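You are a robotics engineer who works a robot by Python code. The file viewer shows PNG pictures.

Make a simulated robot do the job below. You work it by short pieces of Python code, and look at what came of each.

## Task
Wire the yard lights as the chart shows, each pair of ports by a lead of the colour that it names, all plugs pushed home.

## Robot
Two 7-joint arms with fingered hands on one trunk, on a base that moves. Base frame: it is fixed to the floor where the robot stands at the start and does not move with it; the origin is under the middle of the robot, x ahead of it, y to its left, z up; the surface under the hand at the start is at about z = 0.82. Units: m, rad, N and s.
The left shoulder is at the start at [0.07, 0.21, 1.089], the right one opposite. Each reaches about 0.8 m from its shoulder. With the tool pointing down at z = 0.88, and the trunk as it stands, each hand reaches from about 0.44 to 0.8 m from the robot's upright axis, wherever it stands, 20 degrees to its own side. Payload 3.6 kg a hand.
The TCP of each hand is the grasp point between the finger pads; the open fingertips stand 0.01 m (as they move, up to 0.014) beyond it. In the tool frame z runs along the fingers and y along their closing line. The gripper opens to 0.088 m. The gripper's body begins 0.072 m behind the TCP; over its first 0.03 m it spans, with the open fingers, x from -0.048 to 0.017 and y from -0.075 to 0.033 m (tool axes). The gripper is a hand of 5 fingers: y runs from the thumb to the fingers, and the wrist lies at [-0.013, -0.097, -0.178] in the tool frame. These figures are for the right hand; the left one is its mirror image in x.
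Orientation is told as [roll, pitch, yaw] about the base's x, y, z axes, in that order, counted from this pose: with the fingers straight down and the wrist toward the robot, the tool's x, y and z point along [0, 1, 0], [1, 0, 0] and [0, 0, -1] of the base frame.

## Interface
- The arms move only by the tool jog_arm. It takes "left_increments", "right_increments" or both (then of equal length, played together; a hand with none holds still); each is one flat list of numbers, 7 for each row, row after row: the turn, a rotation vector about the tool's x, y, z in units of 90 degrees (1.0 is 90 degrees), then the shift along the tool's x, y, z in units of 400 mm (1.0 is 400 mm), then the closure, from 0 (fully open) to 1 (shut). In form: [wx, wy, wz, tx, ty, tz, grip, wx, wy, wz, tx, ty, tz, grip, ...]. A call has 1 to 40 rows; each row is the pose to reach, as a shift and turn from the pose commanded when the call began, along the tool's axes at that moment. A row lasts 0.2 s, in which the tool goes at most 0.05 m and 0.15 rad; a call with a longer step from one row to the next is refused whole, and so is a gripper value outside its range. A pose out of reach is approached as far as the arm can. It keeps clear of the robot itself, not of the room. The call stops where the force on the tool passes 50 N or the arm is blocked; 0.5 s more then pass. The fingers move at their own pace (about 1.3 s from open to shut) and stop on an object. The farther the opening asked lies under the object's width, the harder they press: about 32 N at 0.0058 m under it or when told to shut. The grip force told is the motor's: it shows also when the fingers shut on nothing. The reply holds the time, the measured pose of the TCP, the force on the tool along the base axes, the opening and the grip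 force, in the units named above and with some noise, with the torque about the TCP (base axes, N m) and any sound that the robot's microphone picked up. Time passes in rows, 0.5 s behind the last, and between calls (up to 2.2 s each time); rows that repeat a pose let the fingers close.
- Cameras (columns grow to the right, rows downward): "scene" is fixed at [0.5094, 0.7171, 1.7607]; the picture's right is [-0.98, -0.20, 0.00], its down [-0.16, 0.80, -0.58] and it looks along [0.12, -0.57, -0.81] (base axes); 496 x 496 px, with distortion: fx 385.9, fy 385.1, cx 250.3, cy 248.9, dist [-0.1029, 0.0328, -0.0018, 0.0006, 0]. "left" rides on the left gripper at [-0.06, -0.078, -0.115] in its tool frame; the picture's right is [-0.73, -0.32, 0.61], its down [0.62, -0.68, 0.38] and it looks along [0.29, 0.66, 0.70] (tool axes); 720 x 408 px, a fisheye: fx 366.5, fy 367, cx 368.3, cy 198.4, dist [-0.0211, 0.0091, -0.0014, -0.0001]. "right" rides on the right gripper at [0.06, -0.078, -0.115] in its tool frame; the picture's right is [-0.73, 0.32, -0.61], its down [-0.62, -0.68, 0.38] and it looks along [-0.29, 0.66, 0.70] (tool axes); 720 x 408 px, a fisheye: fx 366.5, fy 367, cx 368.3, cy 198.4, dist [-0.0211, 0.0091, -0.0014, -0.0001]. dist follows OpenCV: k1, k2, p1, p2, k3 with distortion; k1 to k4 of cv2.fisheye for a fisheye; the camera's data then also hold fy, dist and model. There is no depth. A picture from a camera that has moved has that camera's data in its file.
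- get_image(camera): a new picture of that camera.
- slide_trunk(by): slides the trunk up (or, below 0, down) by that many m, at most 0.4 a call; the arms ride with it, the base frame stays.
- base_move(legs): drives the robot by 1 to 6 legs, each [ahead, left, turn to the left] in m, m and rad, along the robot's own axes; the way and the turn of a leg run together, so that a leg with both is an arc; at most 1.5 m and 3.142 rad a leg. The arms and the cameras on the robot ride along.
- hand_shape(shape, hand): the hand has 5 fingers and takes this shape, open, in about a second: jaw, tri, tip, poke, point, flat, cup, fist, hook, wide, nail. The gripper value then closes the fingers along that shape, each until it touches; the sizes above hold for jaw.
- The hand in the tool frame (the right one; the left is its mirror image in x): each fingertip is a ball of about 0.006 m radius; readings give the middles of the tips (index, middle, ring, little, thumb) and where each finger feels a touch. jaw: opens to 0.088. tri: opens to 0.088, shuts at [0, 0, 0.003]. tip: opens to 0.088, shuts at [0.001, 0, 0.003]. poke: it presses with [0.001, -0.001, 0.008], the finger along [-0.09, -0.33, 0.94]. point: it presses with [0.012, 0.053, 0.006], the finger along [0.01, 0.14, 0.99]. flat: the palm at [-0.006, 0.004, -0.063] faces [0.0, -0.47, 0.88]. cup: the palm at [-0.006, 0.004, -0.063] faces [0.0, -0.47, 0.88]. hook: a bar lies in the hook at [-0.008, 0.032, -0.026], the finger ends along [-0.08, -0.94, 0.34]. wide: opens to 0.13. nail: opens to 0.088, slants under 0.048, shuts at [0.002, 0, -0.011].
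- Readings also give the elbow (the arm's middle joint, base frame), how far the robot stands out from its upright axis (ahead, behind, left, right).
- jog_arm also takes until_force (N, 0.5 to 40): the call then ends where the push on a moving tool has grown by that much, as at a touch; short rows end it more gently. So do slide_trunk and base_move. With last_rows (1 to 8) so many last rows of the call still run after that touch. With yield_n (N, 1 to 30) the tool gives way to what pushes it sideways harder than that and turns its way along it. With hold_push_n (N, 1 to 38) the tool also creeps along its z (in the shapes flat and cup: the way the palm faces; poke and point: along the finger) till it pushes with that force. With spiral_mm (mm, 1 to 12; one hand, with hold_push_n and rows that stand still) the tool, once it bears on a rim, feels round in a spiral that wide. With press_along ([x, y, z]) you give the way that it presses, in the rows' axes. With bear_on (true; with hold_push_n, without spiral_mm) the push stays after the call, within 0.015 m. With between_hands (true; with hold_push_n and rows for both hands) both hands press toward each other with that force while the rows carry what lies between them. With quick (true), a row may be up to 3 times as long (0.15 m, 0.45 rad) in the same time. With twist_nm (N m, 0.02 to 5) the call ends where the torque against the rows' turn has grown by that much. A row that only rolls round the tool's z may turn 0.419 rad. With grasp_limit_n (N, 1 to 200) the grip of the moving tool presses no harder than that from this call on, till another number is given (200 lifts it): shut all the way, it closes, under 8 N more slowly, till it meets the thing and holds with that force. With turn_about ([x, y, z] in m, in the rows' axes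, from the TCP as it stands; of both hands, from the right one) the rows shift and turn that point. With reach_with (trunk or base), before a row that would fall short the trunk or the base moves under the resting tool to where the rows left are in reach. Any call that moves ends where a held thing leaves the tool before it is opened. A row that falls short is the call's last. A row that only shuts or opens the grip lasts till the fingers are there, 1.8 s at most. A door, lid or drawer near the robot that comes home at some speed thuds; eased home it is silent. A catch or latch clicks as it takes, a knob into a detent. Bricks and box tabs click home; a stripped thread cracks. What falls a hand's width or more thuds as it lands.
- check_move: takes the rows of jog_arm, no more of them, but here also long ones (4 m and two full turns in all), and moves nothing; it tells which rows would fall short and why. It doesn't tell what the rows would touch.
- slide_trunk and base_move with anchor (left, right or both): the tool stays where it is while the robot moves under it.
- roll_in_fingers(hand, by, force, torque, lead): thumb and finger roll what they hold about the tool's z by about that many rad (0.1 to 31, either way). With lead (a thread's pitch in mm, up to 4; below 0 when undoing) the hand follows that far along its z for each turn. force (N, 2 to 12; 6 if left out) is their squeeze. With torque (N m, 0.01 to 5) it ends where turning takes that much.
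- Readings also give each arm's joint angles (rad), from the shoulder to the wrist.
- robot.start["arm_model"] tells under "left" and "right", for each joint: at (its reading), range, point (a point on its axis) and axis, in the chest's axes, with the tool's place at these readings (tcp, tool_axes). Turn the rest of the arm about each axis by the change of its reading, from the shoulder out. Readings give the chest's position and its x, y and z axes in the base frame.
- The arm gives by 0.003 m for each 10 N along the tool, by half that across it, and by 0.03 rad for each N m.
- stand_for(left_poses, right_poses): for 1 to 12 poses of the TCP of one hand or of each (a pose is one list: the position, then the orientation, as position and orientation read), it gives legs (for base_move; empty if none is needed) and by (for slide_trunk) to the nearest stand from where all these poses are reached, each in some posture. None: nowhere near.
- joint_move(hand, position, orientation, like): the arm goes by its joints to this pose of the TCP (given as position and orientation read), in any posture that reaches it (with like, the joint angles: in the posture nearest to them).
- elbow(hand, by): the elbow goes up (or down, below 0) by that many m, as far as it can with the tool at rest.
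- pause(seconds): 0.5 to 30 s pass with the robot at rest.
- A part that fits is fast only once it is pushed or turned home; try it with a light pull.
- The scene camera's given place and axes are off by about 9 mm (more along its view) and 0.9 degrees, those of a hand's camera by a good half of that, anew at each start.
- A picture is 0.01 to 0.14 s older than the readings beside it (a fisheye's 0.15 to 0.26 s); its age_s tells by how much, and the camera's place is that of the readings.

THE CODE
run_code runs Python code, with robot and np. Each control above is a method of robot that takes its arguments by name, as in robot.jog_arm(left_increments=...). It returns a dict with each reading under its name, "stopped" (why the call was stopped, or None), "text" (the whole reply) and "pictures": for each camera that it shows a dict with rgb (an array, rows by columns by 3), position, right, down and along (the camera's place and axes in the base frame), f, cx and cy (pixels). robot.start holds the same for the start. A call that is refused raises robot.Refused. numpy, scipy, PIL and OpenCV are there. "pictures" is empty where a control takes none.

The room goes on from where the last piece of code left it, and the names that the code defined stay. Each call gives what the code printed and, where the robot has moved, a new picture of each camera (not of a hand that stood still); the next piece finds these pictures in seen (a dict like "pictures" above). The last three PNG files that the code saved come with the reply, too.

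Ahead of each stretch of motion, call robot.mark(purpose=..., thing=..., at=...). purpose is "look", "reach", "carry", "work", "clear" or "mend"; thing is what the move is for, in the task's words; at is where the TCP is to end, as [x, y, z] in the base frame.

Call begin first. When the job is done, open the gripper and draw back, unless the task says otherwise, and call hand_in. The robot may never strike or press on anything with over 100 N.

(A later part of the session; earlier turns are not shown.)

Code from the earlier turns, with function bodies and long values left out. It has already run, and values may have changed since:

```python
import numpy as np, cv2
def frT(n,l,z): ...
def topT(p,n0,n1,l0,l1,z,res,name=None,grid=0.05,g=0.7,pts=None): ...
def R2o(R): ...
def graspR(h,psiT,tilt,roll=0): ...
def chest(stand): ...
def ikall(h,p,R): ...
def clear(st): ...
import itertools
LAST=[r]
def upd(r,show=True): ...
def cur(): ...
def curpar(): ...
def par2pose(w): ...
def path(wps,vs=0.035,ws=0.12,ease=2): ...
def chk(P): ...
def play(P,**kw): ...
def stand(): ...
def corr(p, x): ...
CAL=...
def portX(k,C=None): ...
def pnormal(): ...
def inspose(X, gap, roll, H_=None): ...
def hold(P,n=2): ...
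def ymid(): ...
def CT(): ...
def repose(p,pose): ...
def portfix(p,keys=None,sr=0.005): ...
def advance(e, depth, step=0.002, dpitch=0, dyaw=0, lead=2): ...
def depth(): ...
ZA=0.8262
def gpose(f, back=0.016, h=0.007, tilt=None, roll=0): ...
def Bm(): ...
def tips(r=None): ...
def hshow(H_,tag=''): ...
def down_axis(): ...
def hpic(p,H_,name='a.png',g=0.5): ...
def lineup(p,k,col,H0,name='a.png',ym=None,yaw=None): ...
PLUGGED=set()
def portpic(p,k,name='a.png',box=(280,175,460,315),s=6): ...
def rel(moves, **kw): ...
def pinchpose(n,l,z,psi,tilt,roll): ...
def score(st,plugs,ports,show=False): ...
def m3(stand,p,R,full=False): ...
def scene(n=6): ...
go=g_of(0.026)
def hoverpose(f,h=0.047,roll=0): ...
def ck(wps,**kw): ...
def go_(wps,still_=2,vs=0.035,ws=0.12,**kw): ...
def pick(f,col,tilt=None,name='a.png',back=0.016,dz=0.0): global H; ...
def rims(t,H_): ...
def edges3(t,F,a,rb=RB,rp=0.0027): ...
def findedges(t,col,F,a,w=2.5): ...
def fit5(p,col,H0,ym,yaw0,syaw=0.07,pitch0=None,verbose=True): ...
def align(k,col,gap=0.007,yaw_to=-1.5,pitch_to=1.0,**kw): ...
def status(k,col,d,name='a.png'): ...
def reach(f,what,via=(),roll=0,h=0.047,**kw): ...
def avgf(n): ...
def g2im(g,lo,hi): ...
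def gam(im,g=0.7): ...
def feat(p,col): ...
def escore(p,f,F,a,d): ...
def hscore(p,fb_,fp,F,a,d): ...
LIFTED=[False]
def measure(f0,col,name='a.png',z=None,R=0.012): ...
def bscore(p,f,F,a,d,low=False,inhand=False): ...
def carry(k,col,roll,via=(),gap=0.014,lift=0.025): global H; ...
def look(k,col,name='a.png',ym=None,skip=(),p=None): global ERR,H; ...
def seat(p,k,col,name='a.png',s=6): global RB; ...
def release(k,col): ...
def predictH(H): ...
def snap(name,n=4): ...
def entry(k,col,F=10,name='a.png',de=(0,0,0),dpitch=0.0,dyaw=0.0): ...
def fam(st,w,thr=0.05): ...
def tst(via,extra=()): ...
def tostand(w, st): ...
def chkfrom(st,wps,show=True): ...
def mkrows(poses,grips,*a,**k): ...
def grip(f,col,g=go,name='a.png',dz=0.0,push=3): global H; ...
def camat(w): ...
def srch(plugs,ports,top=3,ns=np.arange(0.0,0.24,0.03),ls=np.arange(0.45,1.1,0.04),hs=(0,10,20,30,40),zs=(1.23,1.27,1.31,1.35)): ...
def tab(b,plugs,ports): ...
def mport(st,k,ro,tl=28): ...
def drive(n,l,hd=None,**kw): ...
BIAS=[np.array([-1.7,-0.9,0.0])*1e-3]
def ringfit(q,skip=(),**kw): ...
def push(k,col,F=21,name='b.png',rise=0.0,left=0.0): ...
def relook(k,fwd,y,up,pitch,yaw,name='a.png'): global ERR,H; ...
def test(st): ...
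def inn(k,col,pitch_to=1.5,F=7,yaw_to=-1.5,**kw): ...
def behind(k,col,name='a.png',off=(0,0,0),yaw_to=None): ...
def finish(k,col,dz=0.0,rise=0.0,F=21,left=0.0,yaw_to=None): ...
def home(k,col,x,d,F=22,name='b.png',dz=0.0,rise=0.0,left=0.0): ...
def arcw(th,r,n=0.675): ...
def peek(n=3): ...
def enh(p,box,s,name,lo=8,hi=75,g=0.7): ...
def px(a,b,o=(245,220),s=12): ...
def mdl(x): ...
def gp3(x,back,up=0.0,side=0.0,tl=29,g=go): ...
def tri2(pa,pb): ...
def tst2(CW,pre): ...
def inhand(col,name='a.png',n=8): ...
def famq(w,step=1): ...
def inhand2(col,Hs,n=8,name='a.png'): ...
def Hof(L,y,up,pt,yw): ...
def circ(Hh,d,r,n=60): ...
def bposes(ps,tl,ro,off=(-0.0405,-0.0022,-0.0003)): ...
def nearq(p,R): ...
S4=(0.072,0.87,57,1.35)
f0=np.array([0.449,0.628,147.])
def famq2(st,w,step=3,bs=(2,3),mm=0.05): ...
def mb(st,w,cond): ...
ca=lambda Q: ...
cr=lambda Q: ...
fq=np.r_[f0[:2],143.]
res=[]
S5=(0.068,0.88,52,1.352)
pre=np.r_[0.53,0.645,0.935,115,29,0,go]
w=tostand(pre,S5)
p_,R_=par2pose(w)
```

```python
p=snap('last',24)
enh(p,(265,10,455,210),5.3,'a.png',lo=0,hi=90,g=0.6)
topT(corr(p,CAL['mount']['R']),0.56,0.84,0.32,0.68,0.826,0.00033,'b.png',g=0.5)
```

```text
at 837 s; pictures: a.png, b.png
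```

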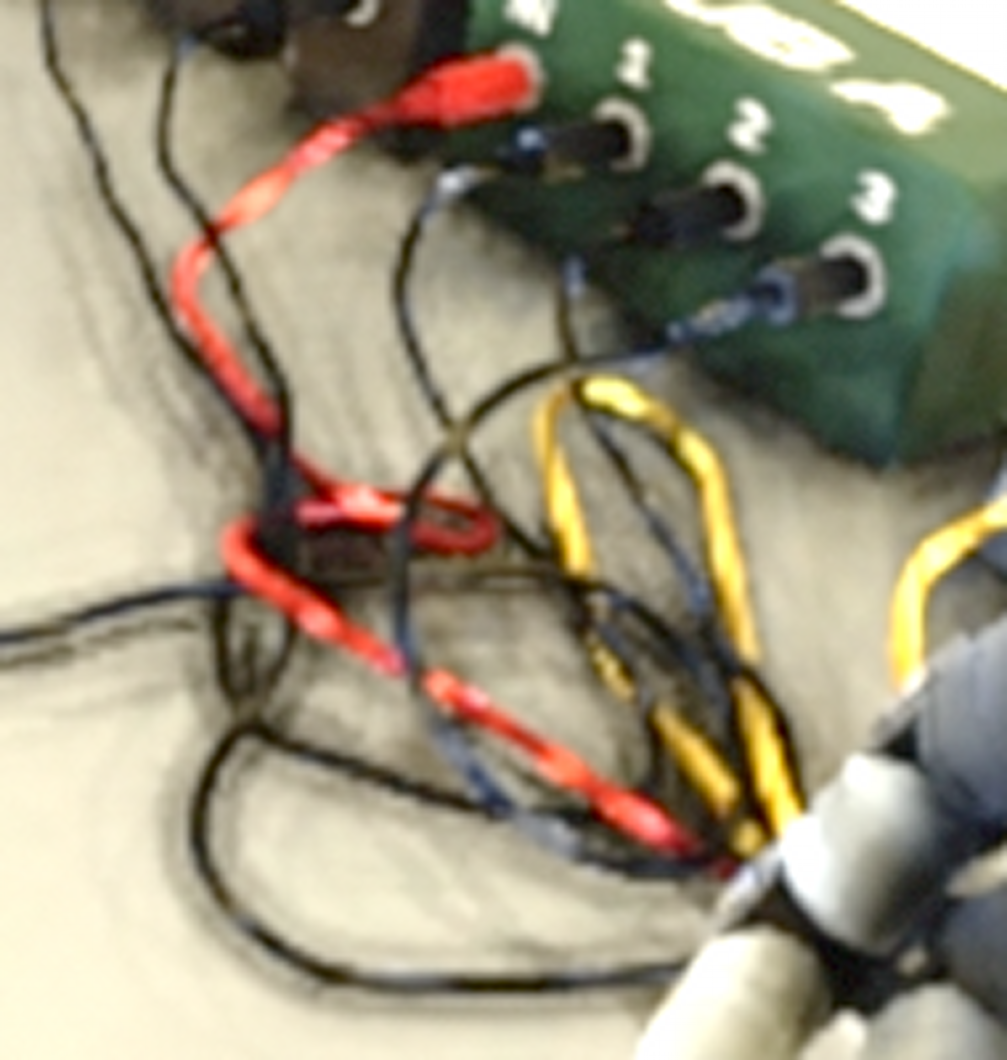

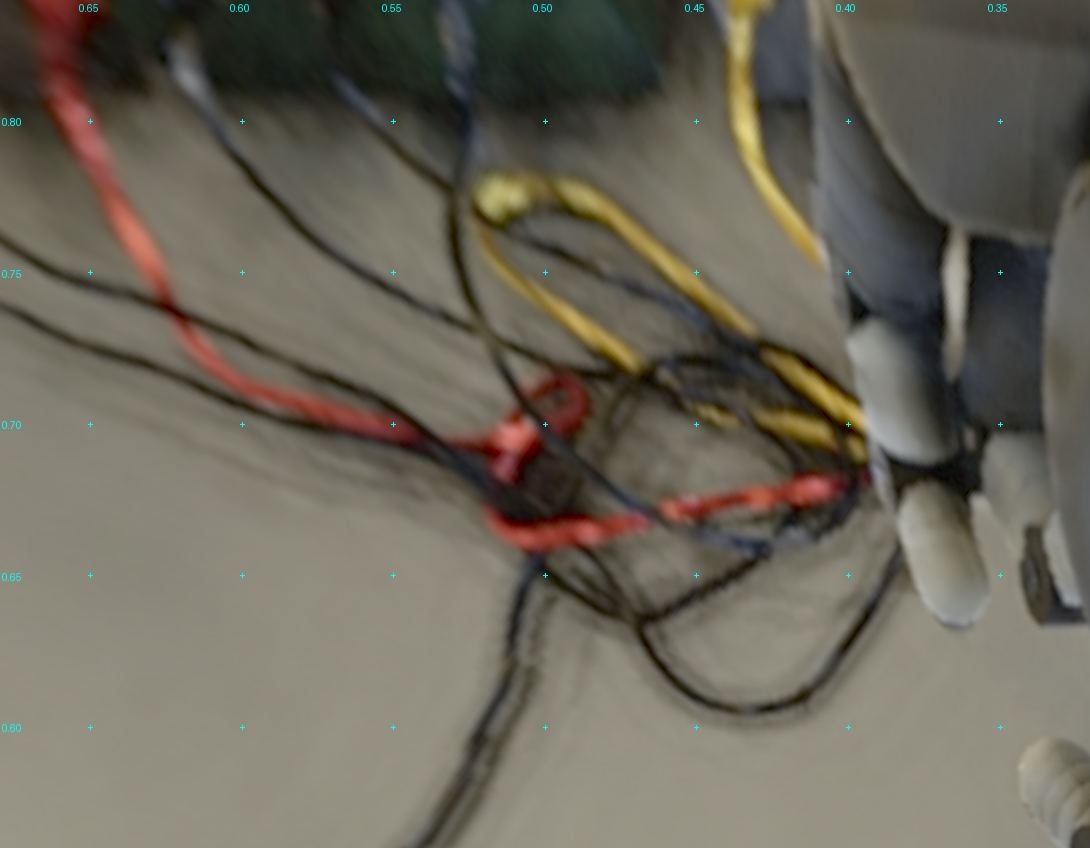

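```python
r=drive(*S5[:3]);BIAS[0]=np.zeros(3)
TILT=29;fq=np.r_[f0[:2],143.]
print(ck([hoverpose(fq),gpose(fq,h=0.005,back=0.017)]) is not None)
reach(fq,'black lead plug from HUB A 3 (for the red light)')
f=measure(f0,'black')
```

```text
t 839.5 stop None T [0.5258, 0.6449, 0.9336] F(n,l,z) [ 0.2 -0.3 -0.6] M [-0.01 -0.01 -0.01] open 0.0255 gf 0.1 q [-0.87  0.19  1.12  1.67  1.64 -1.17 -0.66]
[ 0.282  0.208 -0.047] [0.3715, 0.7951, 0.542] [ 0.062  0.88  52.054  1.35 ]
True
t 841.4 stop None T [0.4828, 0.5944, 0.855] F(n,l,z) [0.5 0.2 0.1] M [-0.02  0.03  0.  ] open 0.0255 gf 0.0 q [-0.91  0.5   0.8   1.1   1.98 -1.31 -1.39]
   ["right joints allow a turn about the tool's z of: [3.491, -0.349]"]
plug [0.448, 0.6277, 142.78, 0.8262] score 0.72
at 841 s; pictures: scene, right, left, a.png
```

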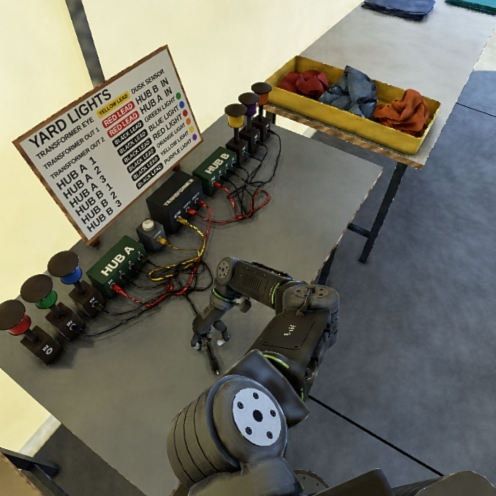

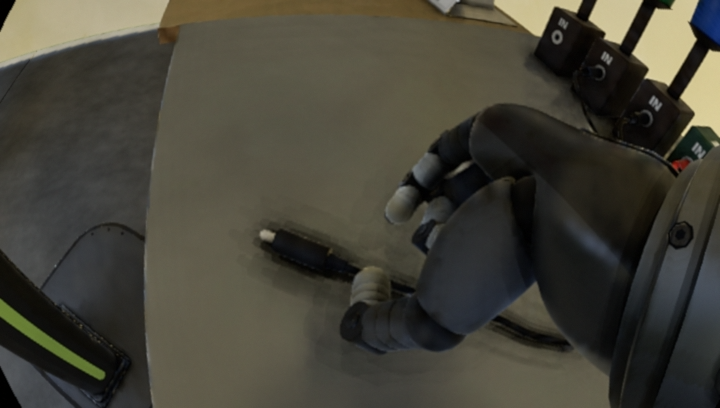

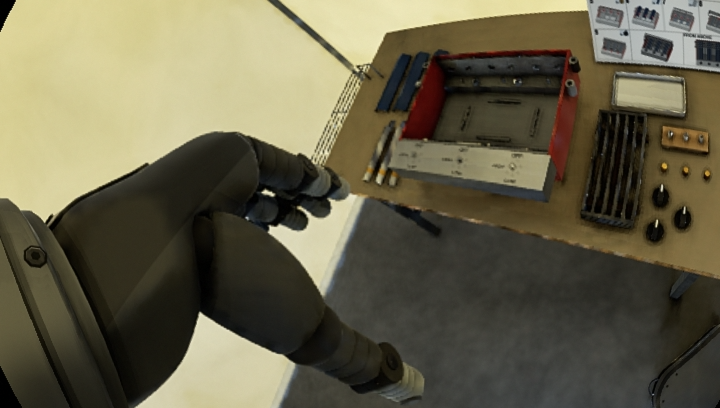

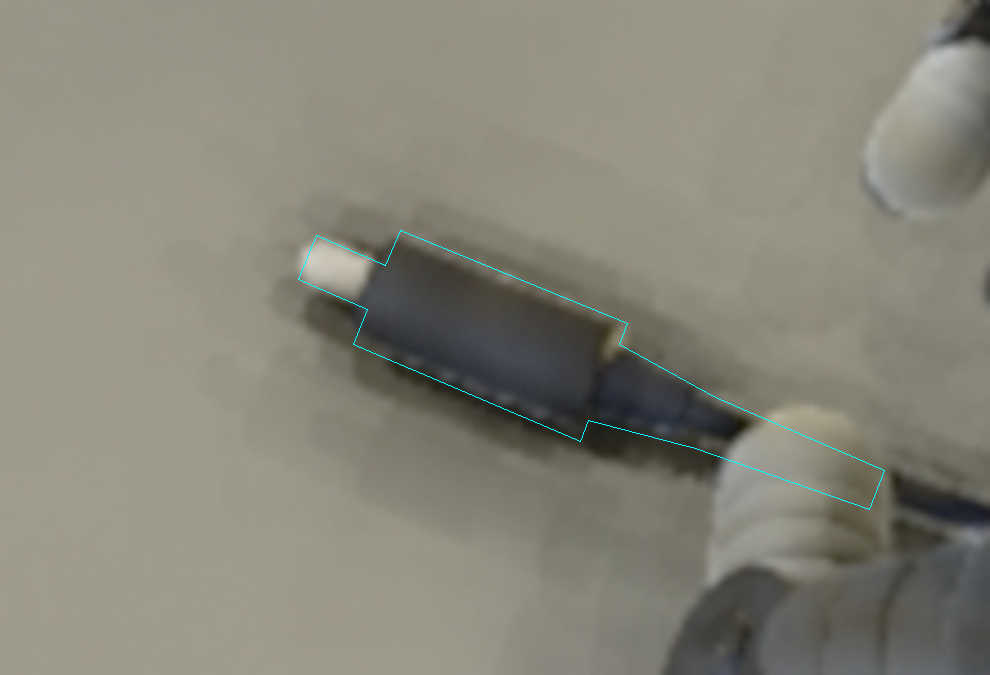

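```python
LIM=8;LIFTED[0]=False
H=pick(f,'black',back=0.019)
```

```text
t 842.9 stop None T [0.462, 0.6176, 0.819] F(n,l,z) [-0.1 -0.  -0.3] M [0.03 0.01 0.  ] open 0.0255 gf 0.1 q [-0.85  0.43  0.74  1.1   1.92 -1.25 -1.42]
   ["right joints allow a turn about the tool's z of: [0.873, -0.349]"]
t 845.5 stop None T [0.4623, 0.6173, 0.8161] F(n,l,z) [-0.5  0.2  2.8] M [-0.01  0.02  0.02] open 0.0074 gf 8.1 q [-0.84  0.44  0.74  1.08  1.92 -1.25 -1.43]
   ["right joints allow a turn about the tool's z of: [0.873, -0.349]"]
  (fwd,y,up) mm from pinch: idx [0.9 7.5 0.8] thumb [ -0.3 -12.2   1.2] touch [[0.5, 3.9, -1.5], None, None, None, [-1.2, -8.5, -0.3]]
  pinch height 7.3
on table front (fwd,y,up) [20.9 -4.4 -0.5] at tips [ 0.  -2.3 -0.7] pitch 0.4 yaw -5.6 score 0.66
at 846 s; pictures: scene, right, a.png
```

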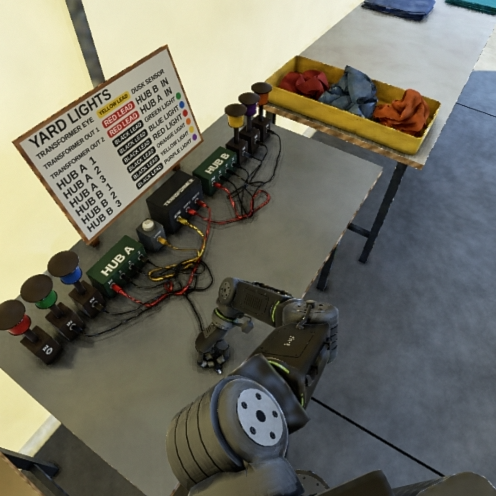

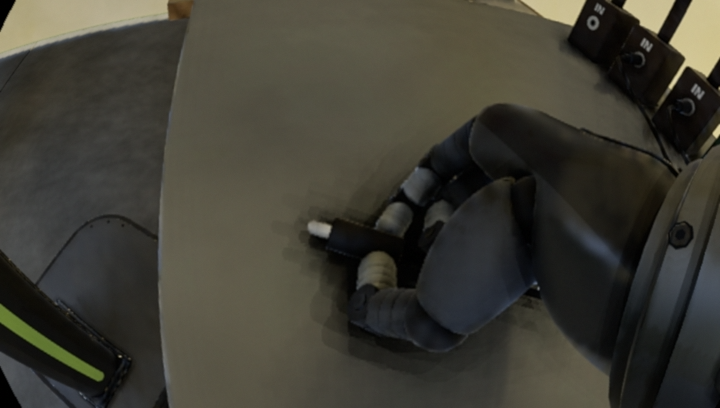

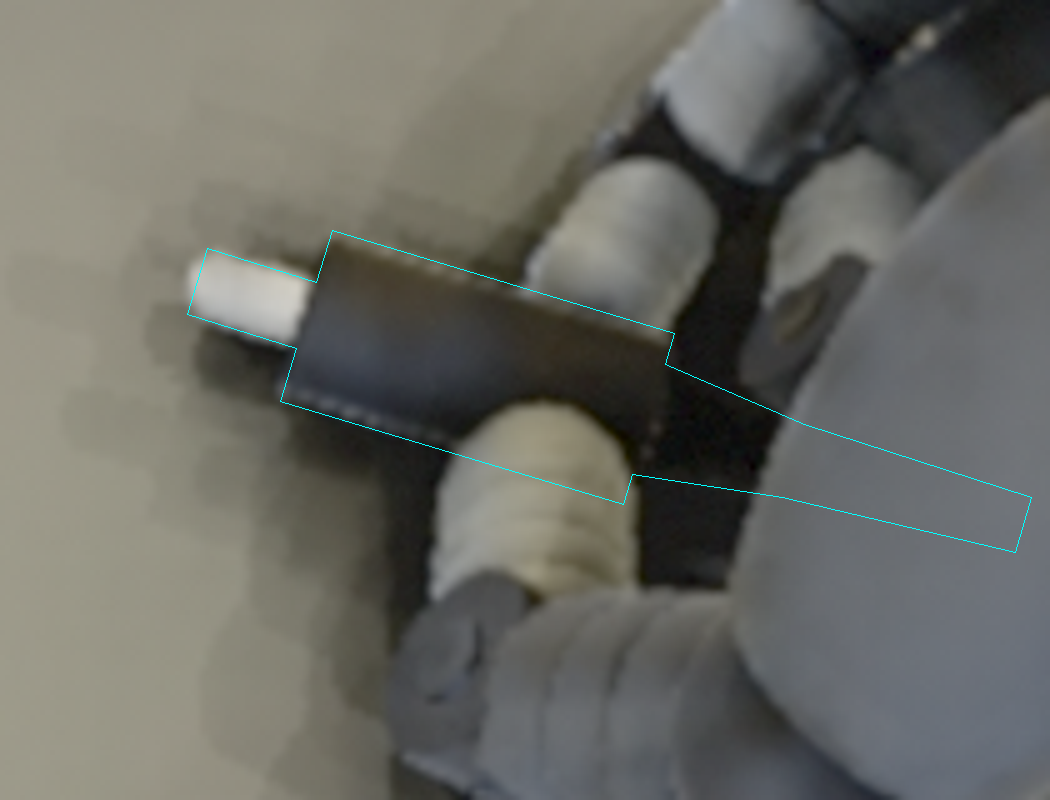

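```python
robot.mark(purpose='carry',thing='black lead plug to the RED LIGHT',at=frT(*inspose(portX('red'),-0.005,-3)[:3]).tolist())
c=curpar();c[2]+=0.018
A_=[c,np.r_[0.49,0.68,0.84,132,30,0,1],np.r_[0.55,0.78,0.842,110,30,0,1]]
B_=[np.r_[0.63,0.90,0.845,93,30,0,1]]
Hp=predictH(H);w=inspose(portX('red'),0.014,-3,Hp);print(w)
P=path(A_+B_+[np.r_[0.69,0.865,0.862,40,28,-1,1],w,w+np.array([0.027,0,0,-4,-2,0,0])],vs=0.05,ws=0.15);t=chk(P)['text'].split('\n')[0];print(t[:300])
if t.startswith('every'):
    go_(A_,vs=0.018,ws=0.08,still_=0);tips();LIFTED[0]=True
    r=play(hold(ck(B_,vs=0.006,ws=0.05),2),until_force=2.5);tips()
    sc=scene(6)
    topT(sc,0.45,0.87,0.2,0.94,ZA-0.002,0.0007,'b.png',g=0.6)
    p=snap('last',2);hpic(p,predictH(H),'a.png')
```

```text
[ 0.772  0.825  0.856 -5.362 26.128 -3.119  1.   ]
every row is in reach
t 848.8 stop None T [0.5515, 0.7807, 0.8412] F(n,l,z) [-0.3 -0.7 -0.1] M [ 0.02 -0.02  0.03] open 0.0067 gf 7.6 q [-0.79  0.34  0.57  1.64  1.53 -0.58 -0.4 ]
   ["right joints allow a turn about the tool's z of: [0.0, -1.571]"]
  (fwd,y,up) mm from pinch: idx [0.9 7.5 0.8] thumb [ -0.3 -12.2   1.2] touch [[0.2, 3.6, -1.2], None, None, None, [-1.0, -9.2, 0.2]]
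t 855.4 stop None T [0.6281, 0.9009, 0.844] F(n,l,z) [ 0.3 -0.6  0.4] M [-0.04 -0.01  0.02] open 0.0067 gf 8.0 q [-0.4   0.22  0.5   1.66  0.61 -0.62  0.43]
   ["right joints allow a turn about the tool's z of: [1.222, -0.349]"]
  (fwd,y,up) mm from pinch: idx [0.9 7.5 0.8] thumb [ -0.8 -13.   -0.4] touch [[0.9, 4.6, -0.5], None, None, None, [-0.1, -8.8, 0.2]]
at 855 s; pictures: scene, right, b.png, a.png
```

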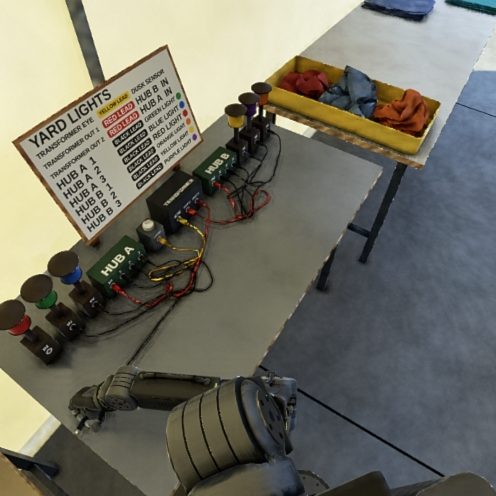

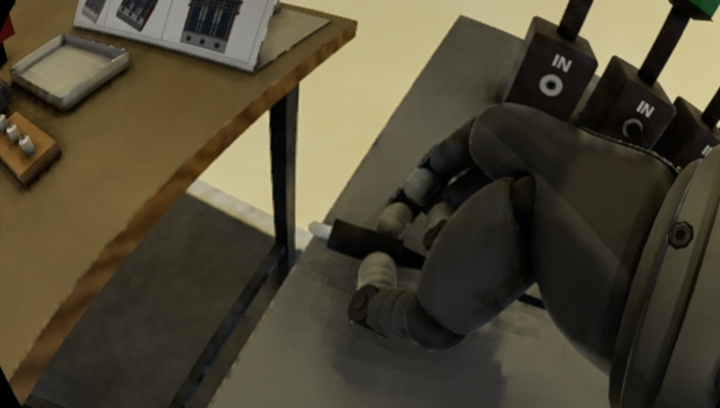

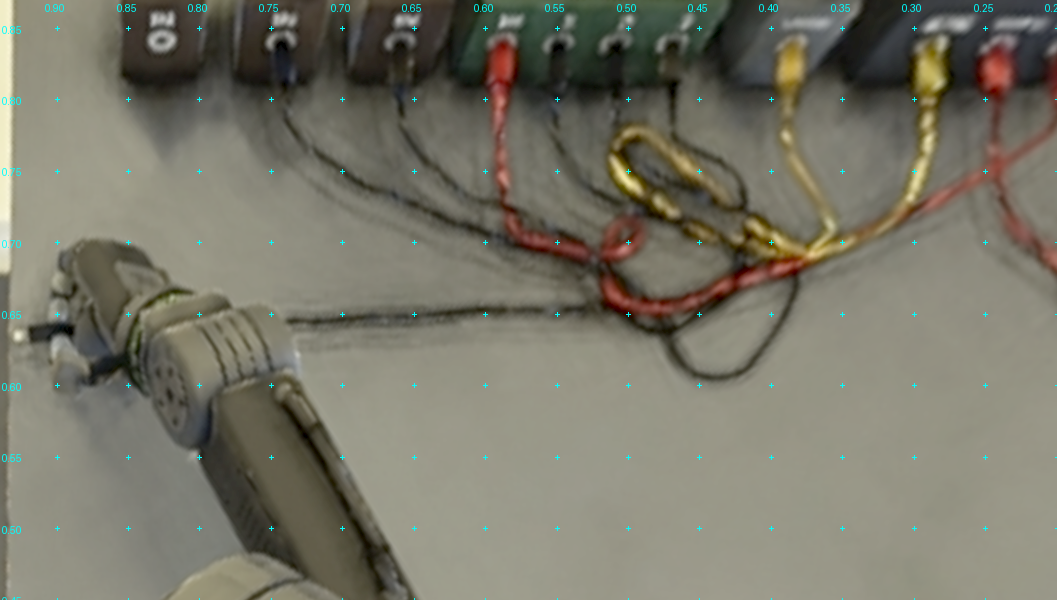

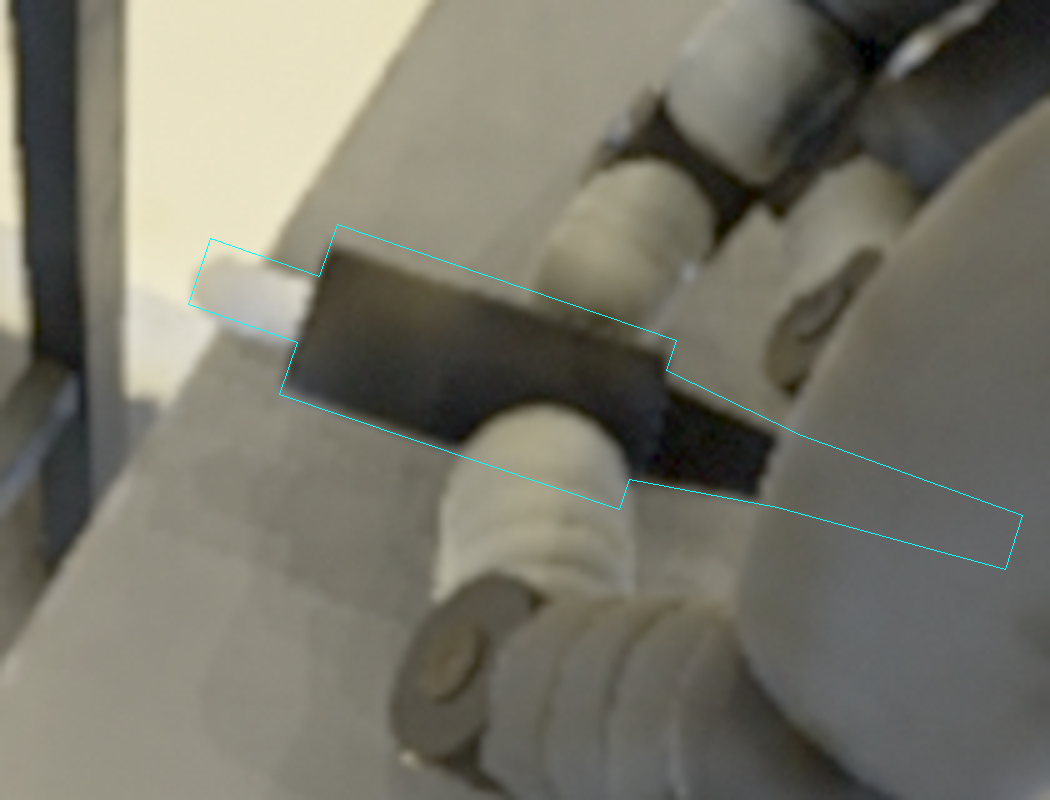

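```python
ERR=carry('red','black',-3,via=[(0.69,0.865,0.862,40,28,-1)],lift=0.004)
```

```text
t 860.1 stop None T [0.7723, 0.8249, 0.8553] F(n,l,z) [-0.5  0.  -0.8] M [ 0.02  0.05 -0.03] open 0.0057 gf 8.1 q [ 0.45  0.17  0.75  0.94 -1.03 -1.28  2.22]
   ["right joints allow a turn about the tool's z of: [1.396, -6.283]"]
  (fwd,y,up) mm from pinch: idx [2.4 7.1 0.9] thumb [ -0.6 -11.8   0.4] touch [[1.6, 4.4, -2.1], None, None, None, [2.5, -8.3, -0.9]]
  fit5 fwd 21.8 y -2.2 up -1.5 pitch 4.7(0.6) yaw -8.5(0.4) dr -0.94 dl -0.52 cost 13 edges 0.95
  ringfit shift (n,l,z) mm [-2.9 -1.8  0.5] {'red': 0.97}
  ringfit shift (n,l,z) mm [-2.9 -1.8  0.5] {'red': 0.97}
  port - tip (n,l,z) mm [16.1  0.1  0.2] axis yaw 3.2 pitch 1.1 hand [-5.3 26.3 -3.1]
at 860 s; pictures: scene, right, a.png
```

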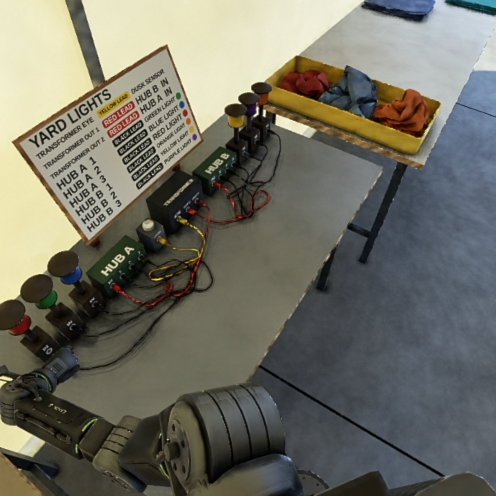

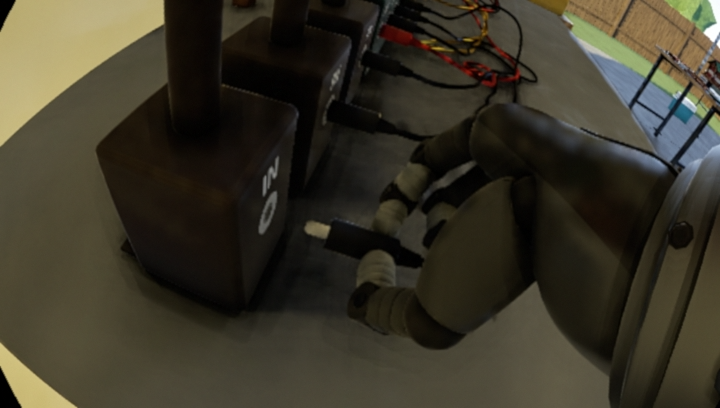

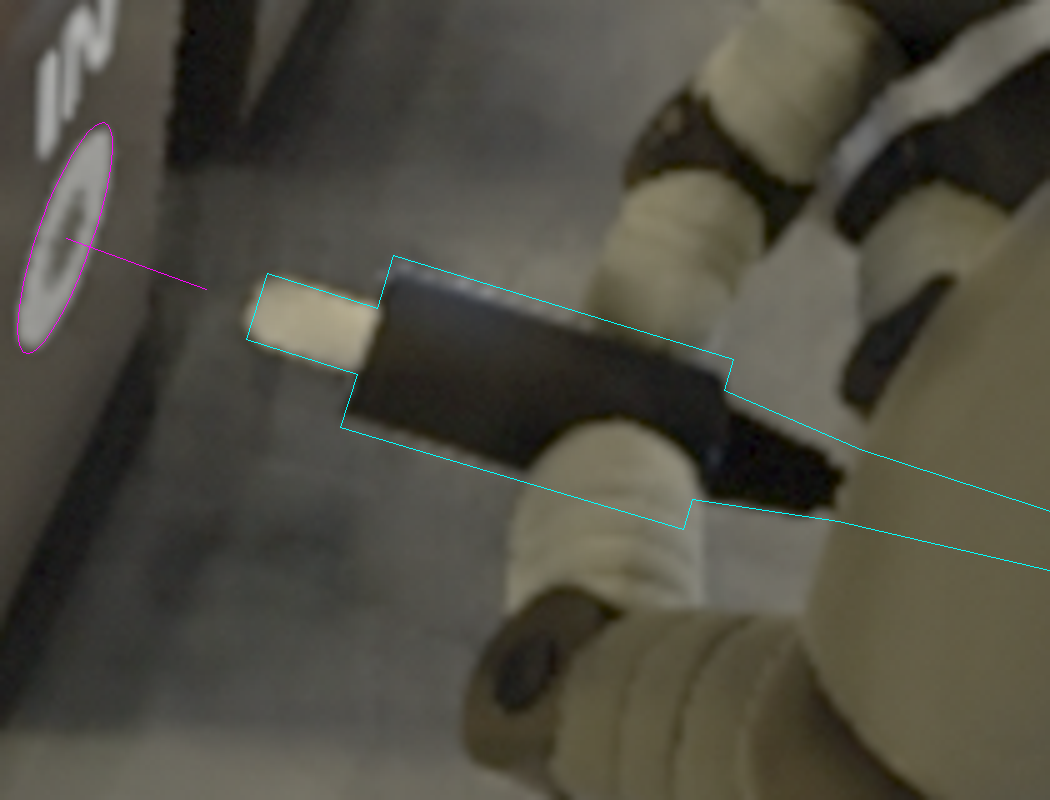

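```python
BIAS[0]=np.array([-0.0027,-0.0021,0.0])
inn('red','black',pitch_to=1.2,F=6.0,yaw_to=0.0)
x,d=seat(snap('last',4),'red','black','c.png')
```

```text
t 861.2 stop None T [0.7812, 0.8257, 0.8572] F(n,l,z) [-0.9 -0.1  0.4] M [-0.    0.03  0.01] open 0.0057 gf 7.9 q [ 0.51  0.21  0.75  0.81 -1.05 -1.3   2.3 ]
   ["right joints allow a turn about the tool's z of: [0.873, -4.887]"]
  (fwd,y,up) mm from pinch: idx [2.4 7.1 0.9] thumb [ -0.6 -11.8   0.4] touch [[1.9, 3.8, -2.8], None, None, None, [1.7, -8.1, -0.9]]
  fit5 fwd 21.6 y -2.3 up -1.5 pitch 5.8(0.7) yaw -10.8(0.5) dr -0.97 dl -0.50 cost 16 edges 0.95
  ringfit shift (n,l,z) mm [ 1.7  1.9 -1.2] {'red': 0.9}
  port - tip (n,l,z) mm [ 5.2 -1.8 -0.8] axis yaw 2.0 pitch 2.4 hand [-8.9 26.6 -3. ]
t 863.3 stop stopped in row 8 (right hand): the force on the tool changed by as much as was asked; the commanded pose now lies on the row's line, as far along as the tool got T [0.794, 0.8247, 0.8583] F(n,l,z) [-1.3  1.1  0.8] M [-0.04 -0.03  0.05] open 0.0056 gf 8.2 q [ 0.55  0.25  0.74  0.73 -1.06 -1.28  2.33]
   ["right joints allow a turn about the tool's z of: [0.524, -4.363]", "stopped in row 8 (right hand): the force on the tool changed by as much as was asked; the commanded pose now lies on the row's line, as far along as the tool got"]
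  (fwd,y,up) mm from pinch: idx [ 2.3  7.4 -0.1] thumb [ -1.2 -12.3   1.2] touch [[1.7, 3.4, -3.6], None, None, None, [2.1, -7.9, -2.7]]
  hand says pin 7.6 mm in
  seat red gap 4.4 mm, off -1.5 mm, angle 0.7 deg, score 0.42
  pinch - port (n,l,z) mm [-25.4  -4.2   3.3]
at 863 s; pictures: scene, right, a.png, b.png, c.png
```

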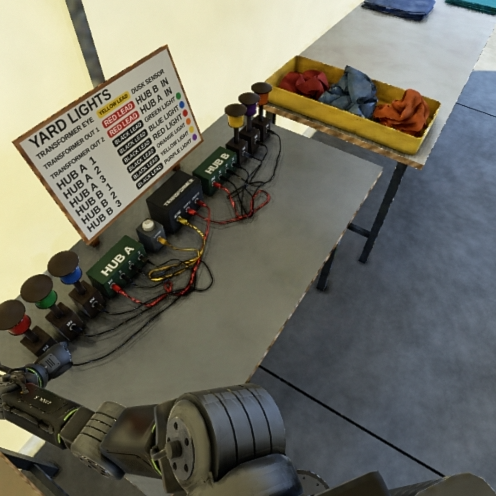

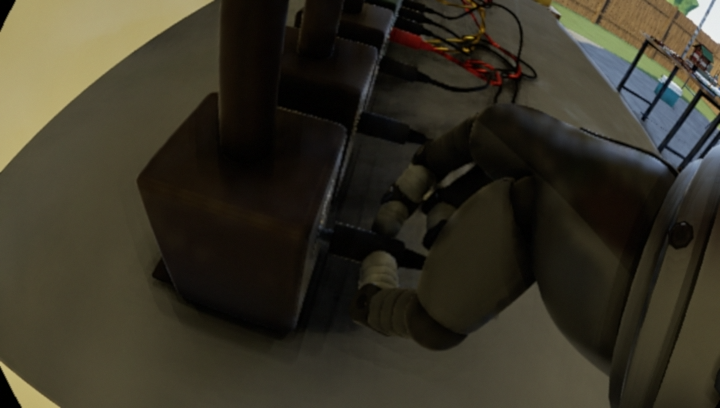

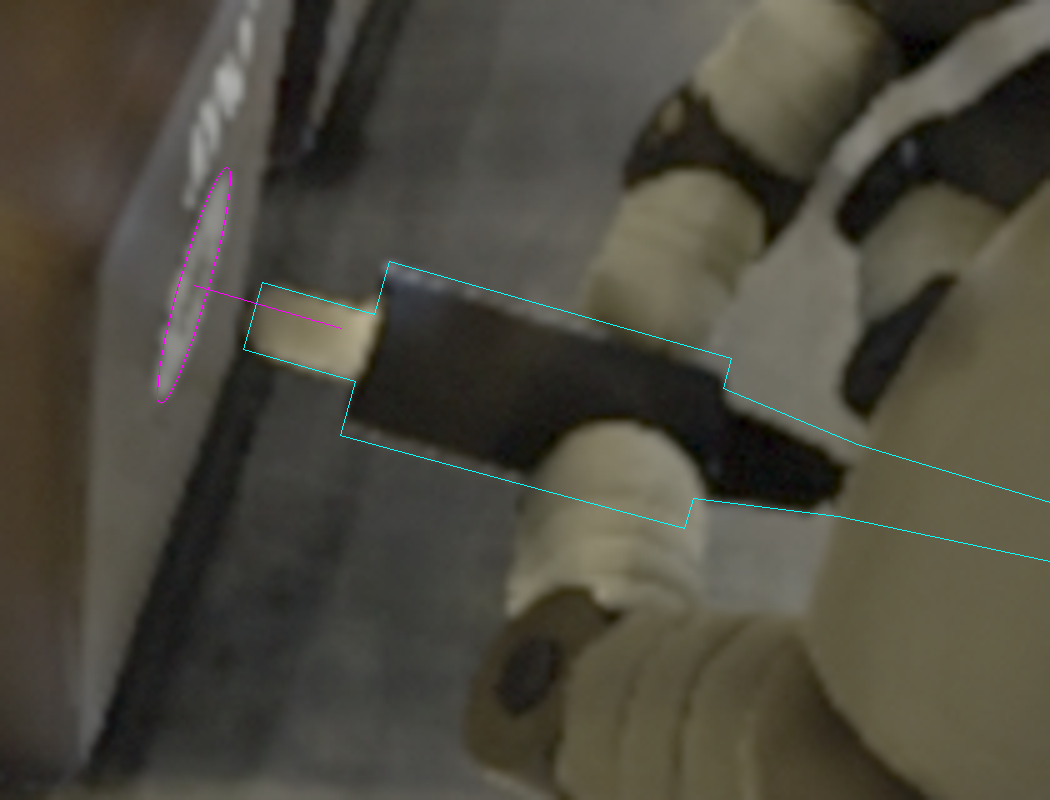

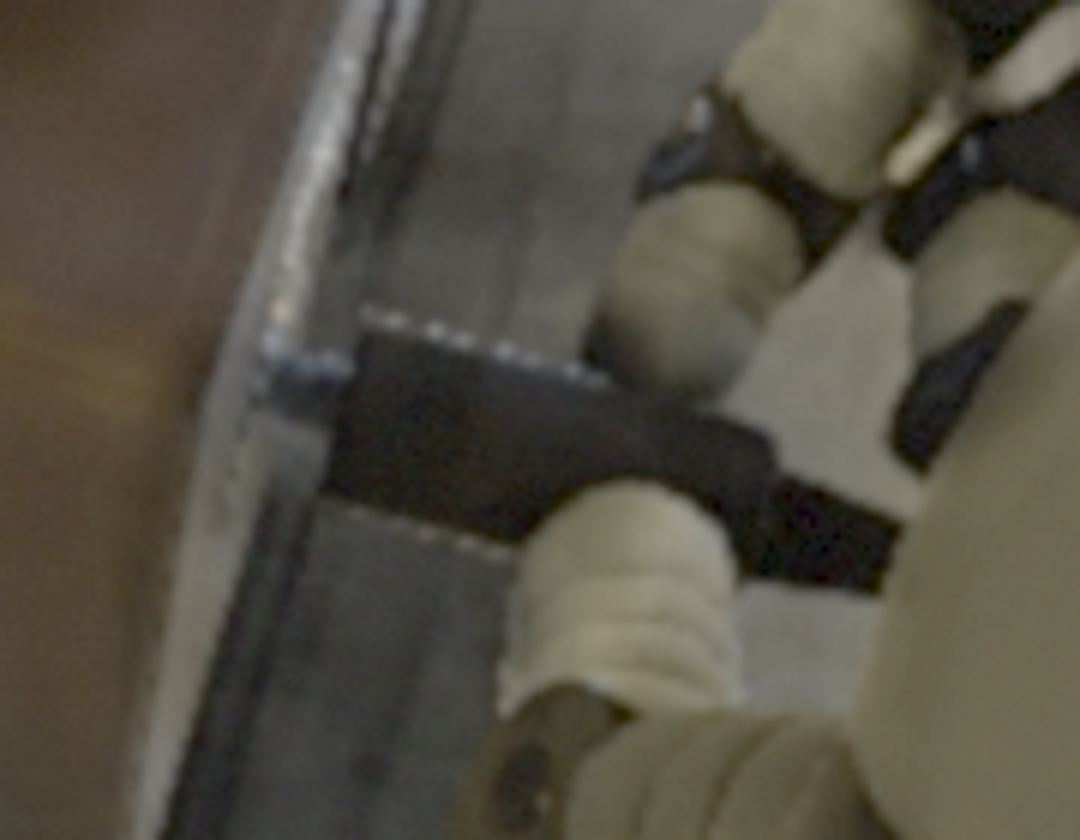

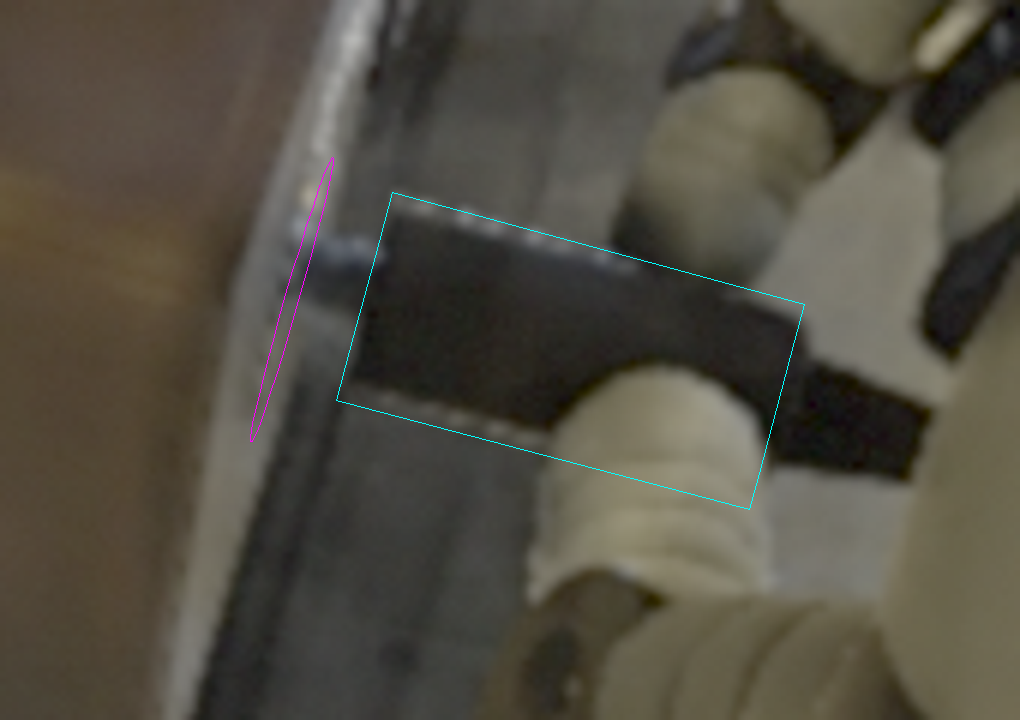

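```python
import inspect
print(BIAS, PLUGGED)
print(curpar())
```

```text
[array([-0.003, -0.002,  0.   ])] {'Bin', 'A3', 'purple', 'orange', 'blue', 'eye', 'o1', 'dusk', 'B1', 'Ain', 'B3', 'B2', 'green', 'A1', 'A2', 'yellow', 'o2'}
[ 0.794  0.825  0.858 -8.748 26.643 -3.037  1.   ]
at 863 s; pictures: none, as the robot has not moved
```

```python
x,d=seat(snap('last',4),'red','black','a.png')
print(x,d)
tips()
print(LAST[0]['right_wrist_force'])
```

```text
seat red gap 4.5 mm, off -1.6 mm, angle 0.5 deg, score 0.42
  pinch - port (n,l,z) mm [-25.4  -4.2   3.3]
[ 4.463 -1.62   0.162] [-0.025 -0.004  0.003]
  (fwd,y,up) mm from pinch: idx [ 2.3  7.4 -0.1] thumb [ -1.2 -12.3   1.2] touch [[1.7, 3.4, -3.6], None, None, None, [2.1, -7.9, -2.7]]
[-0.8, 1.5, 0.8]
at 863 s; pictures: a.png
```

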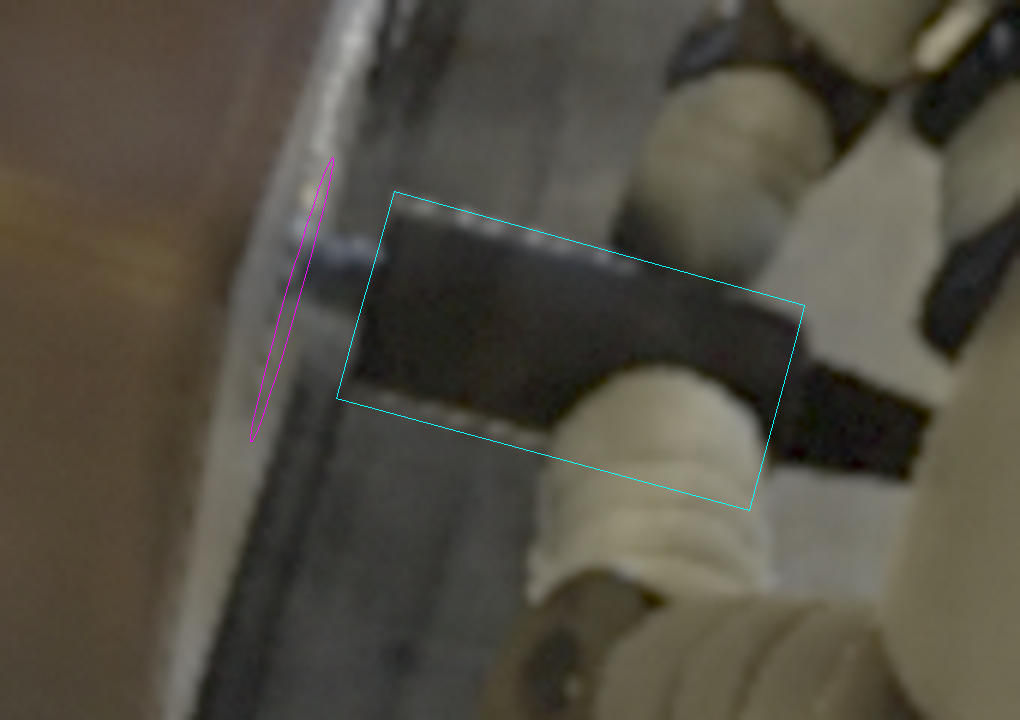

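```python
BIAS[0]=np.array([-0.0012,-0.0005,-0.0005])
robot.mark(purpose='work',thing='black lead plug in RED light',at=frT(np.array([0.782,0.825,0.858])).tolist() if False else cur()[0].tolist())
x,d=finish('red','black',dz=0.0012,rise=0.0003,left=0.0002,F=23)
print(x,d,PLUGGED)
```

```text
t 866.4 stop None T [0.776, 0.8263, 0.8551] F(n,l,z) [-0.1 -0.  -0.7] M [-0.01 -0.03 -0.01] open 0.0237 gf 0.1 q [ 0.49  0.2   0.75  0.84 -1.05 -1.3   2.3 ]
   ["right joints allow a turn about the tool's z of: [1.047, -6.283]"]
  ringfit shift (n,l,z) mm [-0.4 -0.1 -0. ] {'red': 0.82}
  seat red gap 5.5 mm, off 0.1 mm, angle -0.5 deg, score 0.52
  pinch - port (n,l,z) mm [-42.3  -1.1  -0.4]
t 867.6 stop None T [0.779, 0.8273, 0.8544] F(n,l,z) [-0.8  0.6 -0.9] M [ 0.01 -0.03  0.01] open 0.0023 gf 7.4 q [ 0.5   0.2   0.75  0.83 -1.05 -1.3   2.3 ]
   ["right joints allow a turn about the tool's z of: [1.047, -6.283]"]
  (fwd,y,up) mm from pinch: idx [ 2.   6.3 -0.9] thumb [  0.4 -12.2  -1.4] touch [[1.6, 1.8, -2.9], None, None, None, [6.6, -8.4, -4.6]]
t 869.5 stop stopped in row 7 (right hand): the force on the tool changed by as much as was asked; the commanded pose now lies on the row's line, as far along as the tool got T [0.784, 0.8262, 0.8572] F(n,l,z) [-9.4 -0.9  1.6] M [-0.   -0.04 -0.01] open 0.0027 gf 11.0 q [ 0.53  0.24  0.74  0.76 -1.06 -1.29  2.33]
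   ["right joints allow a turn about the tool's z of: [0.698, -4.538]", 'heard: snap', "stopped in row 7 (right hand): the force on the tool changed by as much as was asked; the commanded pose now lies on the row's line, as far along as the tool got"]
  (fwd,y,up) mm from pinch: idx [2.6 6.9 0.3] thumb [-0.5 -9.4  0.9] touch [[5.2, 2.0, -3.6], None, None, None, [4.5, -6.5, -3.0]]
  snap heard: True
t 870.5 stop None T [0.7802, 0.827, 0.8559] F(n,l,z) [3.3 0.2 0.8] M [-0.    0.01 -0.02] open 0.001 gf 10.7 q [ 0.51  0.21  0.74  0.81 -1.05 -1.3   2.31]
   ["right joints allow a turn about the tool's z of: [1.047, -6.283]"]
  ringfit shift (n,l,z) mm [ 0.7 -0.6  0.6] {'red': 0.47}
  seat red gap 0.8 mm, off 0.5 mm, angle -3.2 deg, score 0.44
  pinch - port (n,l,z) mm [-36.9  -0.9   1.1]
t 872.8 stop None T [0.7656, 0.8283, 0.8878] F(n,l,z) [0.1 0.3 0.5] M [-0.04  0.    0.  ] open 0.0266 gf 0.2 q [ 0.47  0.1   0.82  1.08 -1.09 -1.36  2.14]
   ["right joints allow a turn about the tool's z of: [1.745, -2.967]"]
[ 5.462  0.117 -0.184] [-0.042 -0.001 -0.   ] {'Bin', 'A3', 'purple', 'orange', 'blue', 'eye', 'o1', 'dusk', 'B1', 'Ain', 'B3', 'red', 'B2', 'green', 'A1', 'A2', 'yellow', 'o2'}
at 873 s; pictures: scene, right, a.png, c.png
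```

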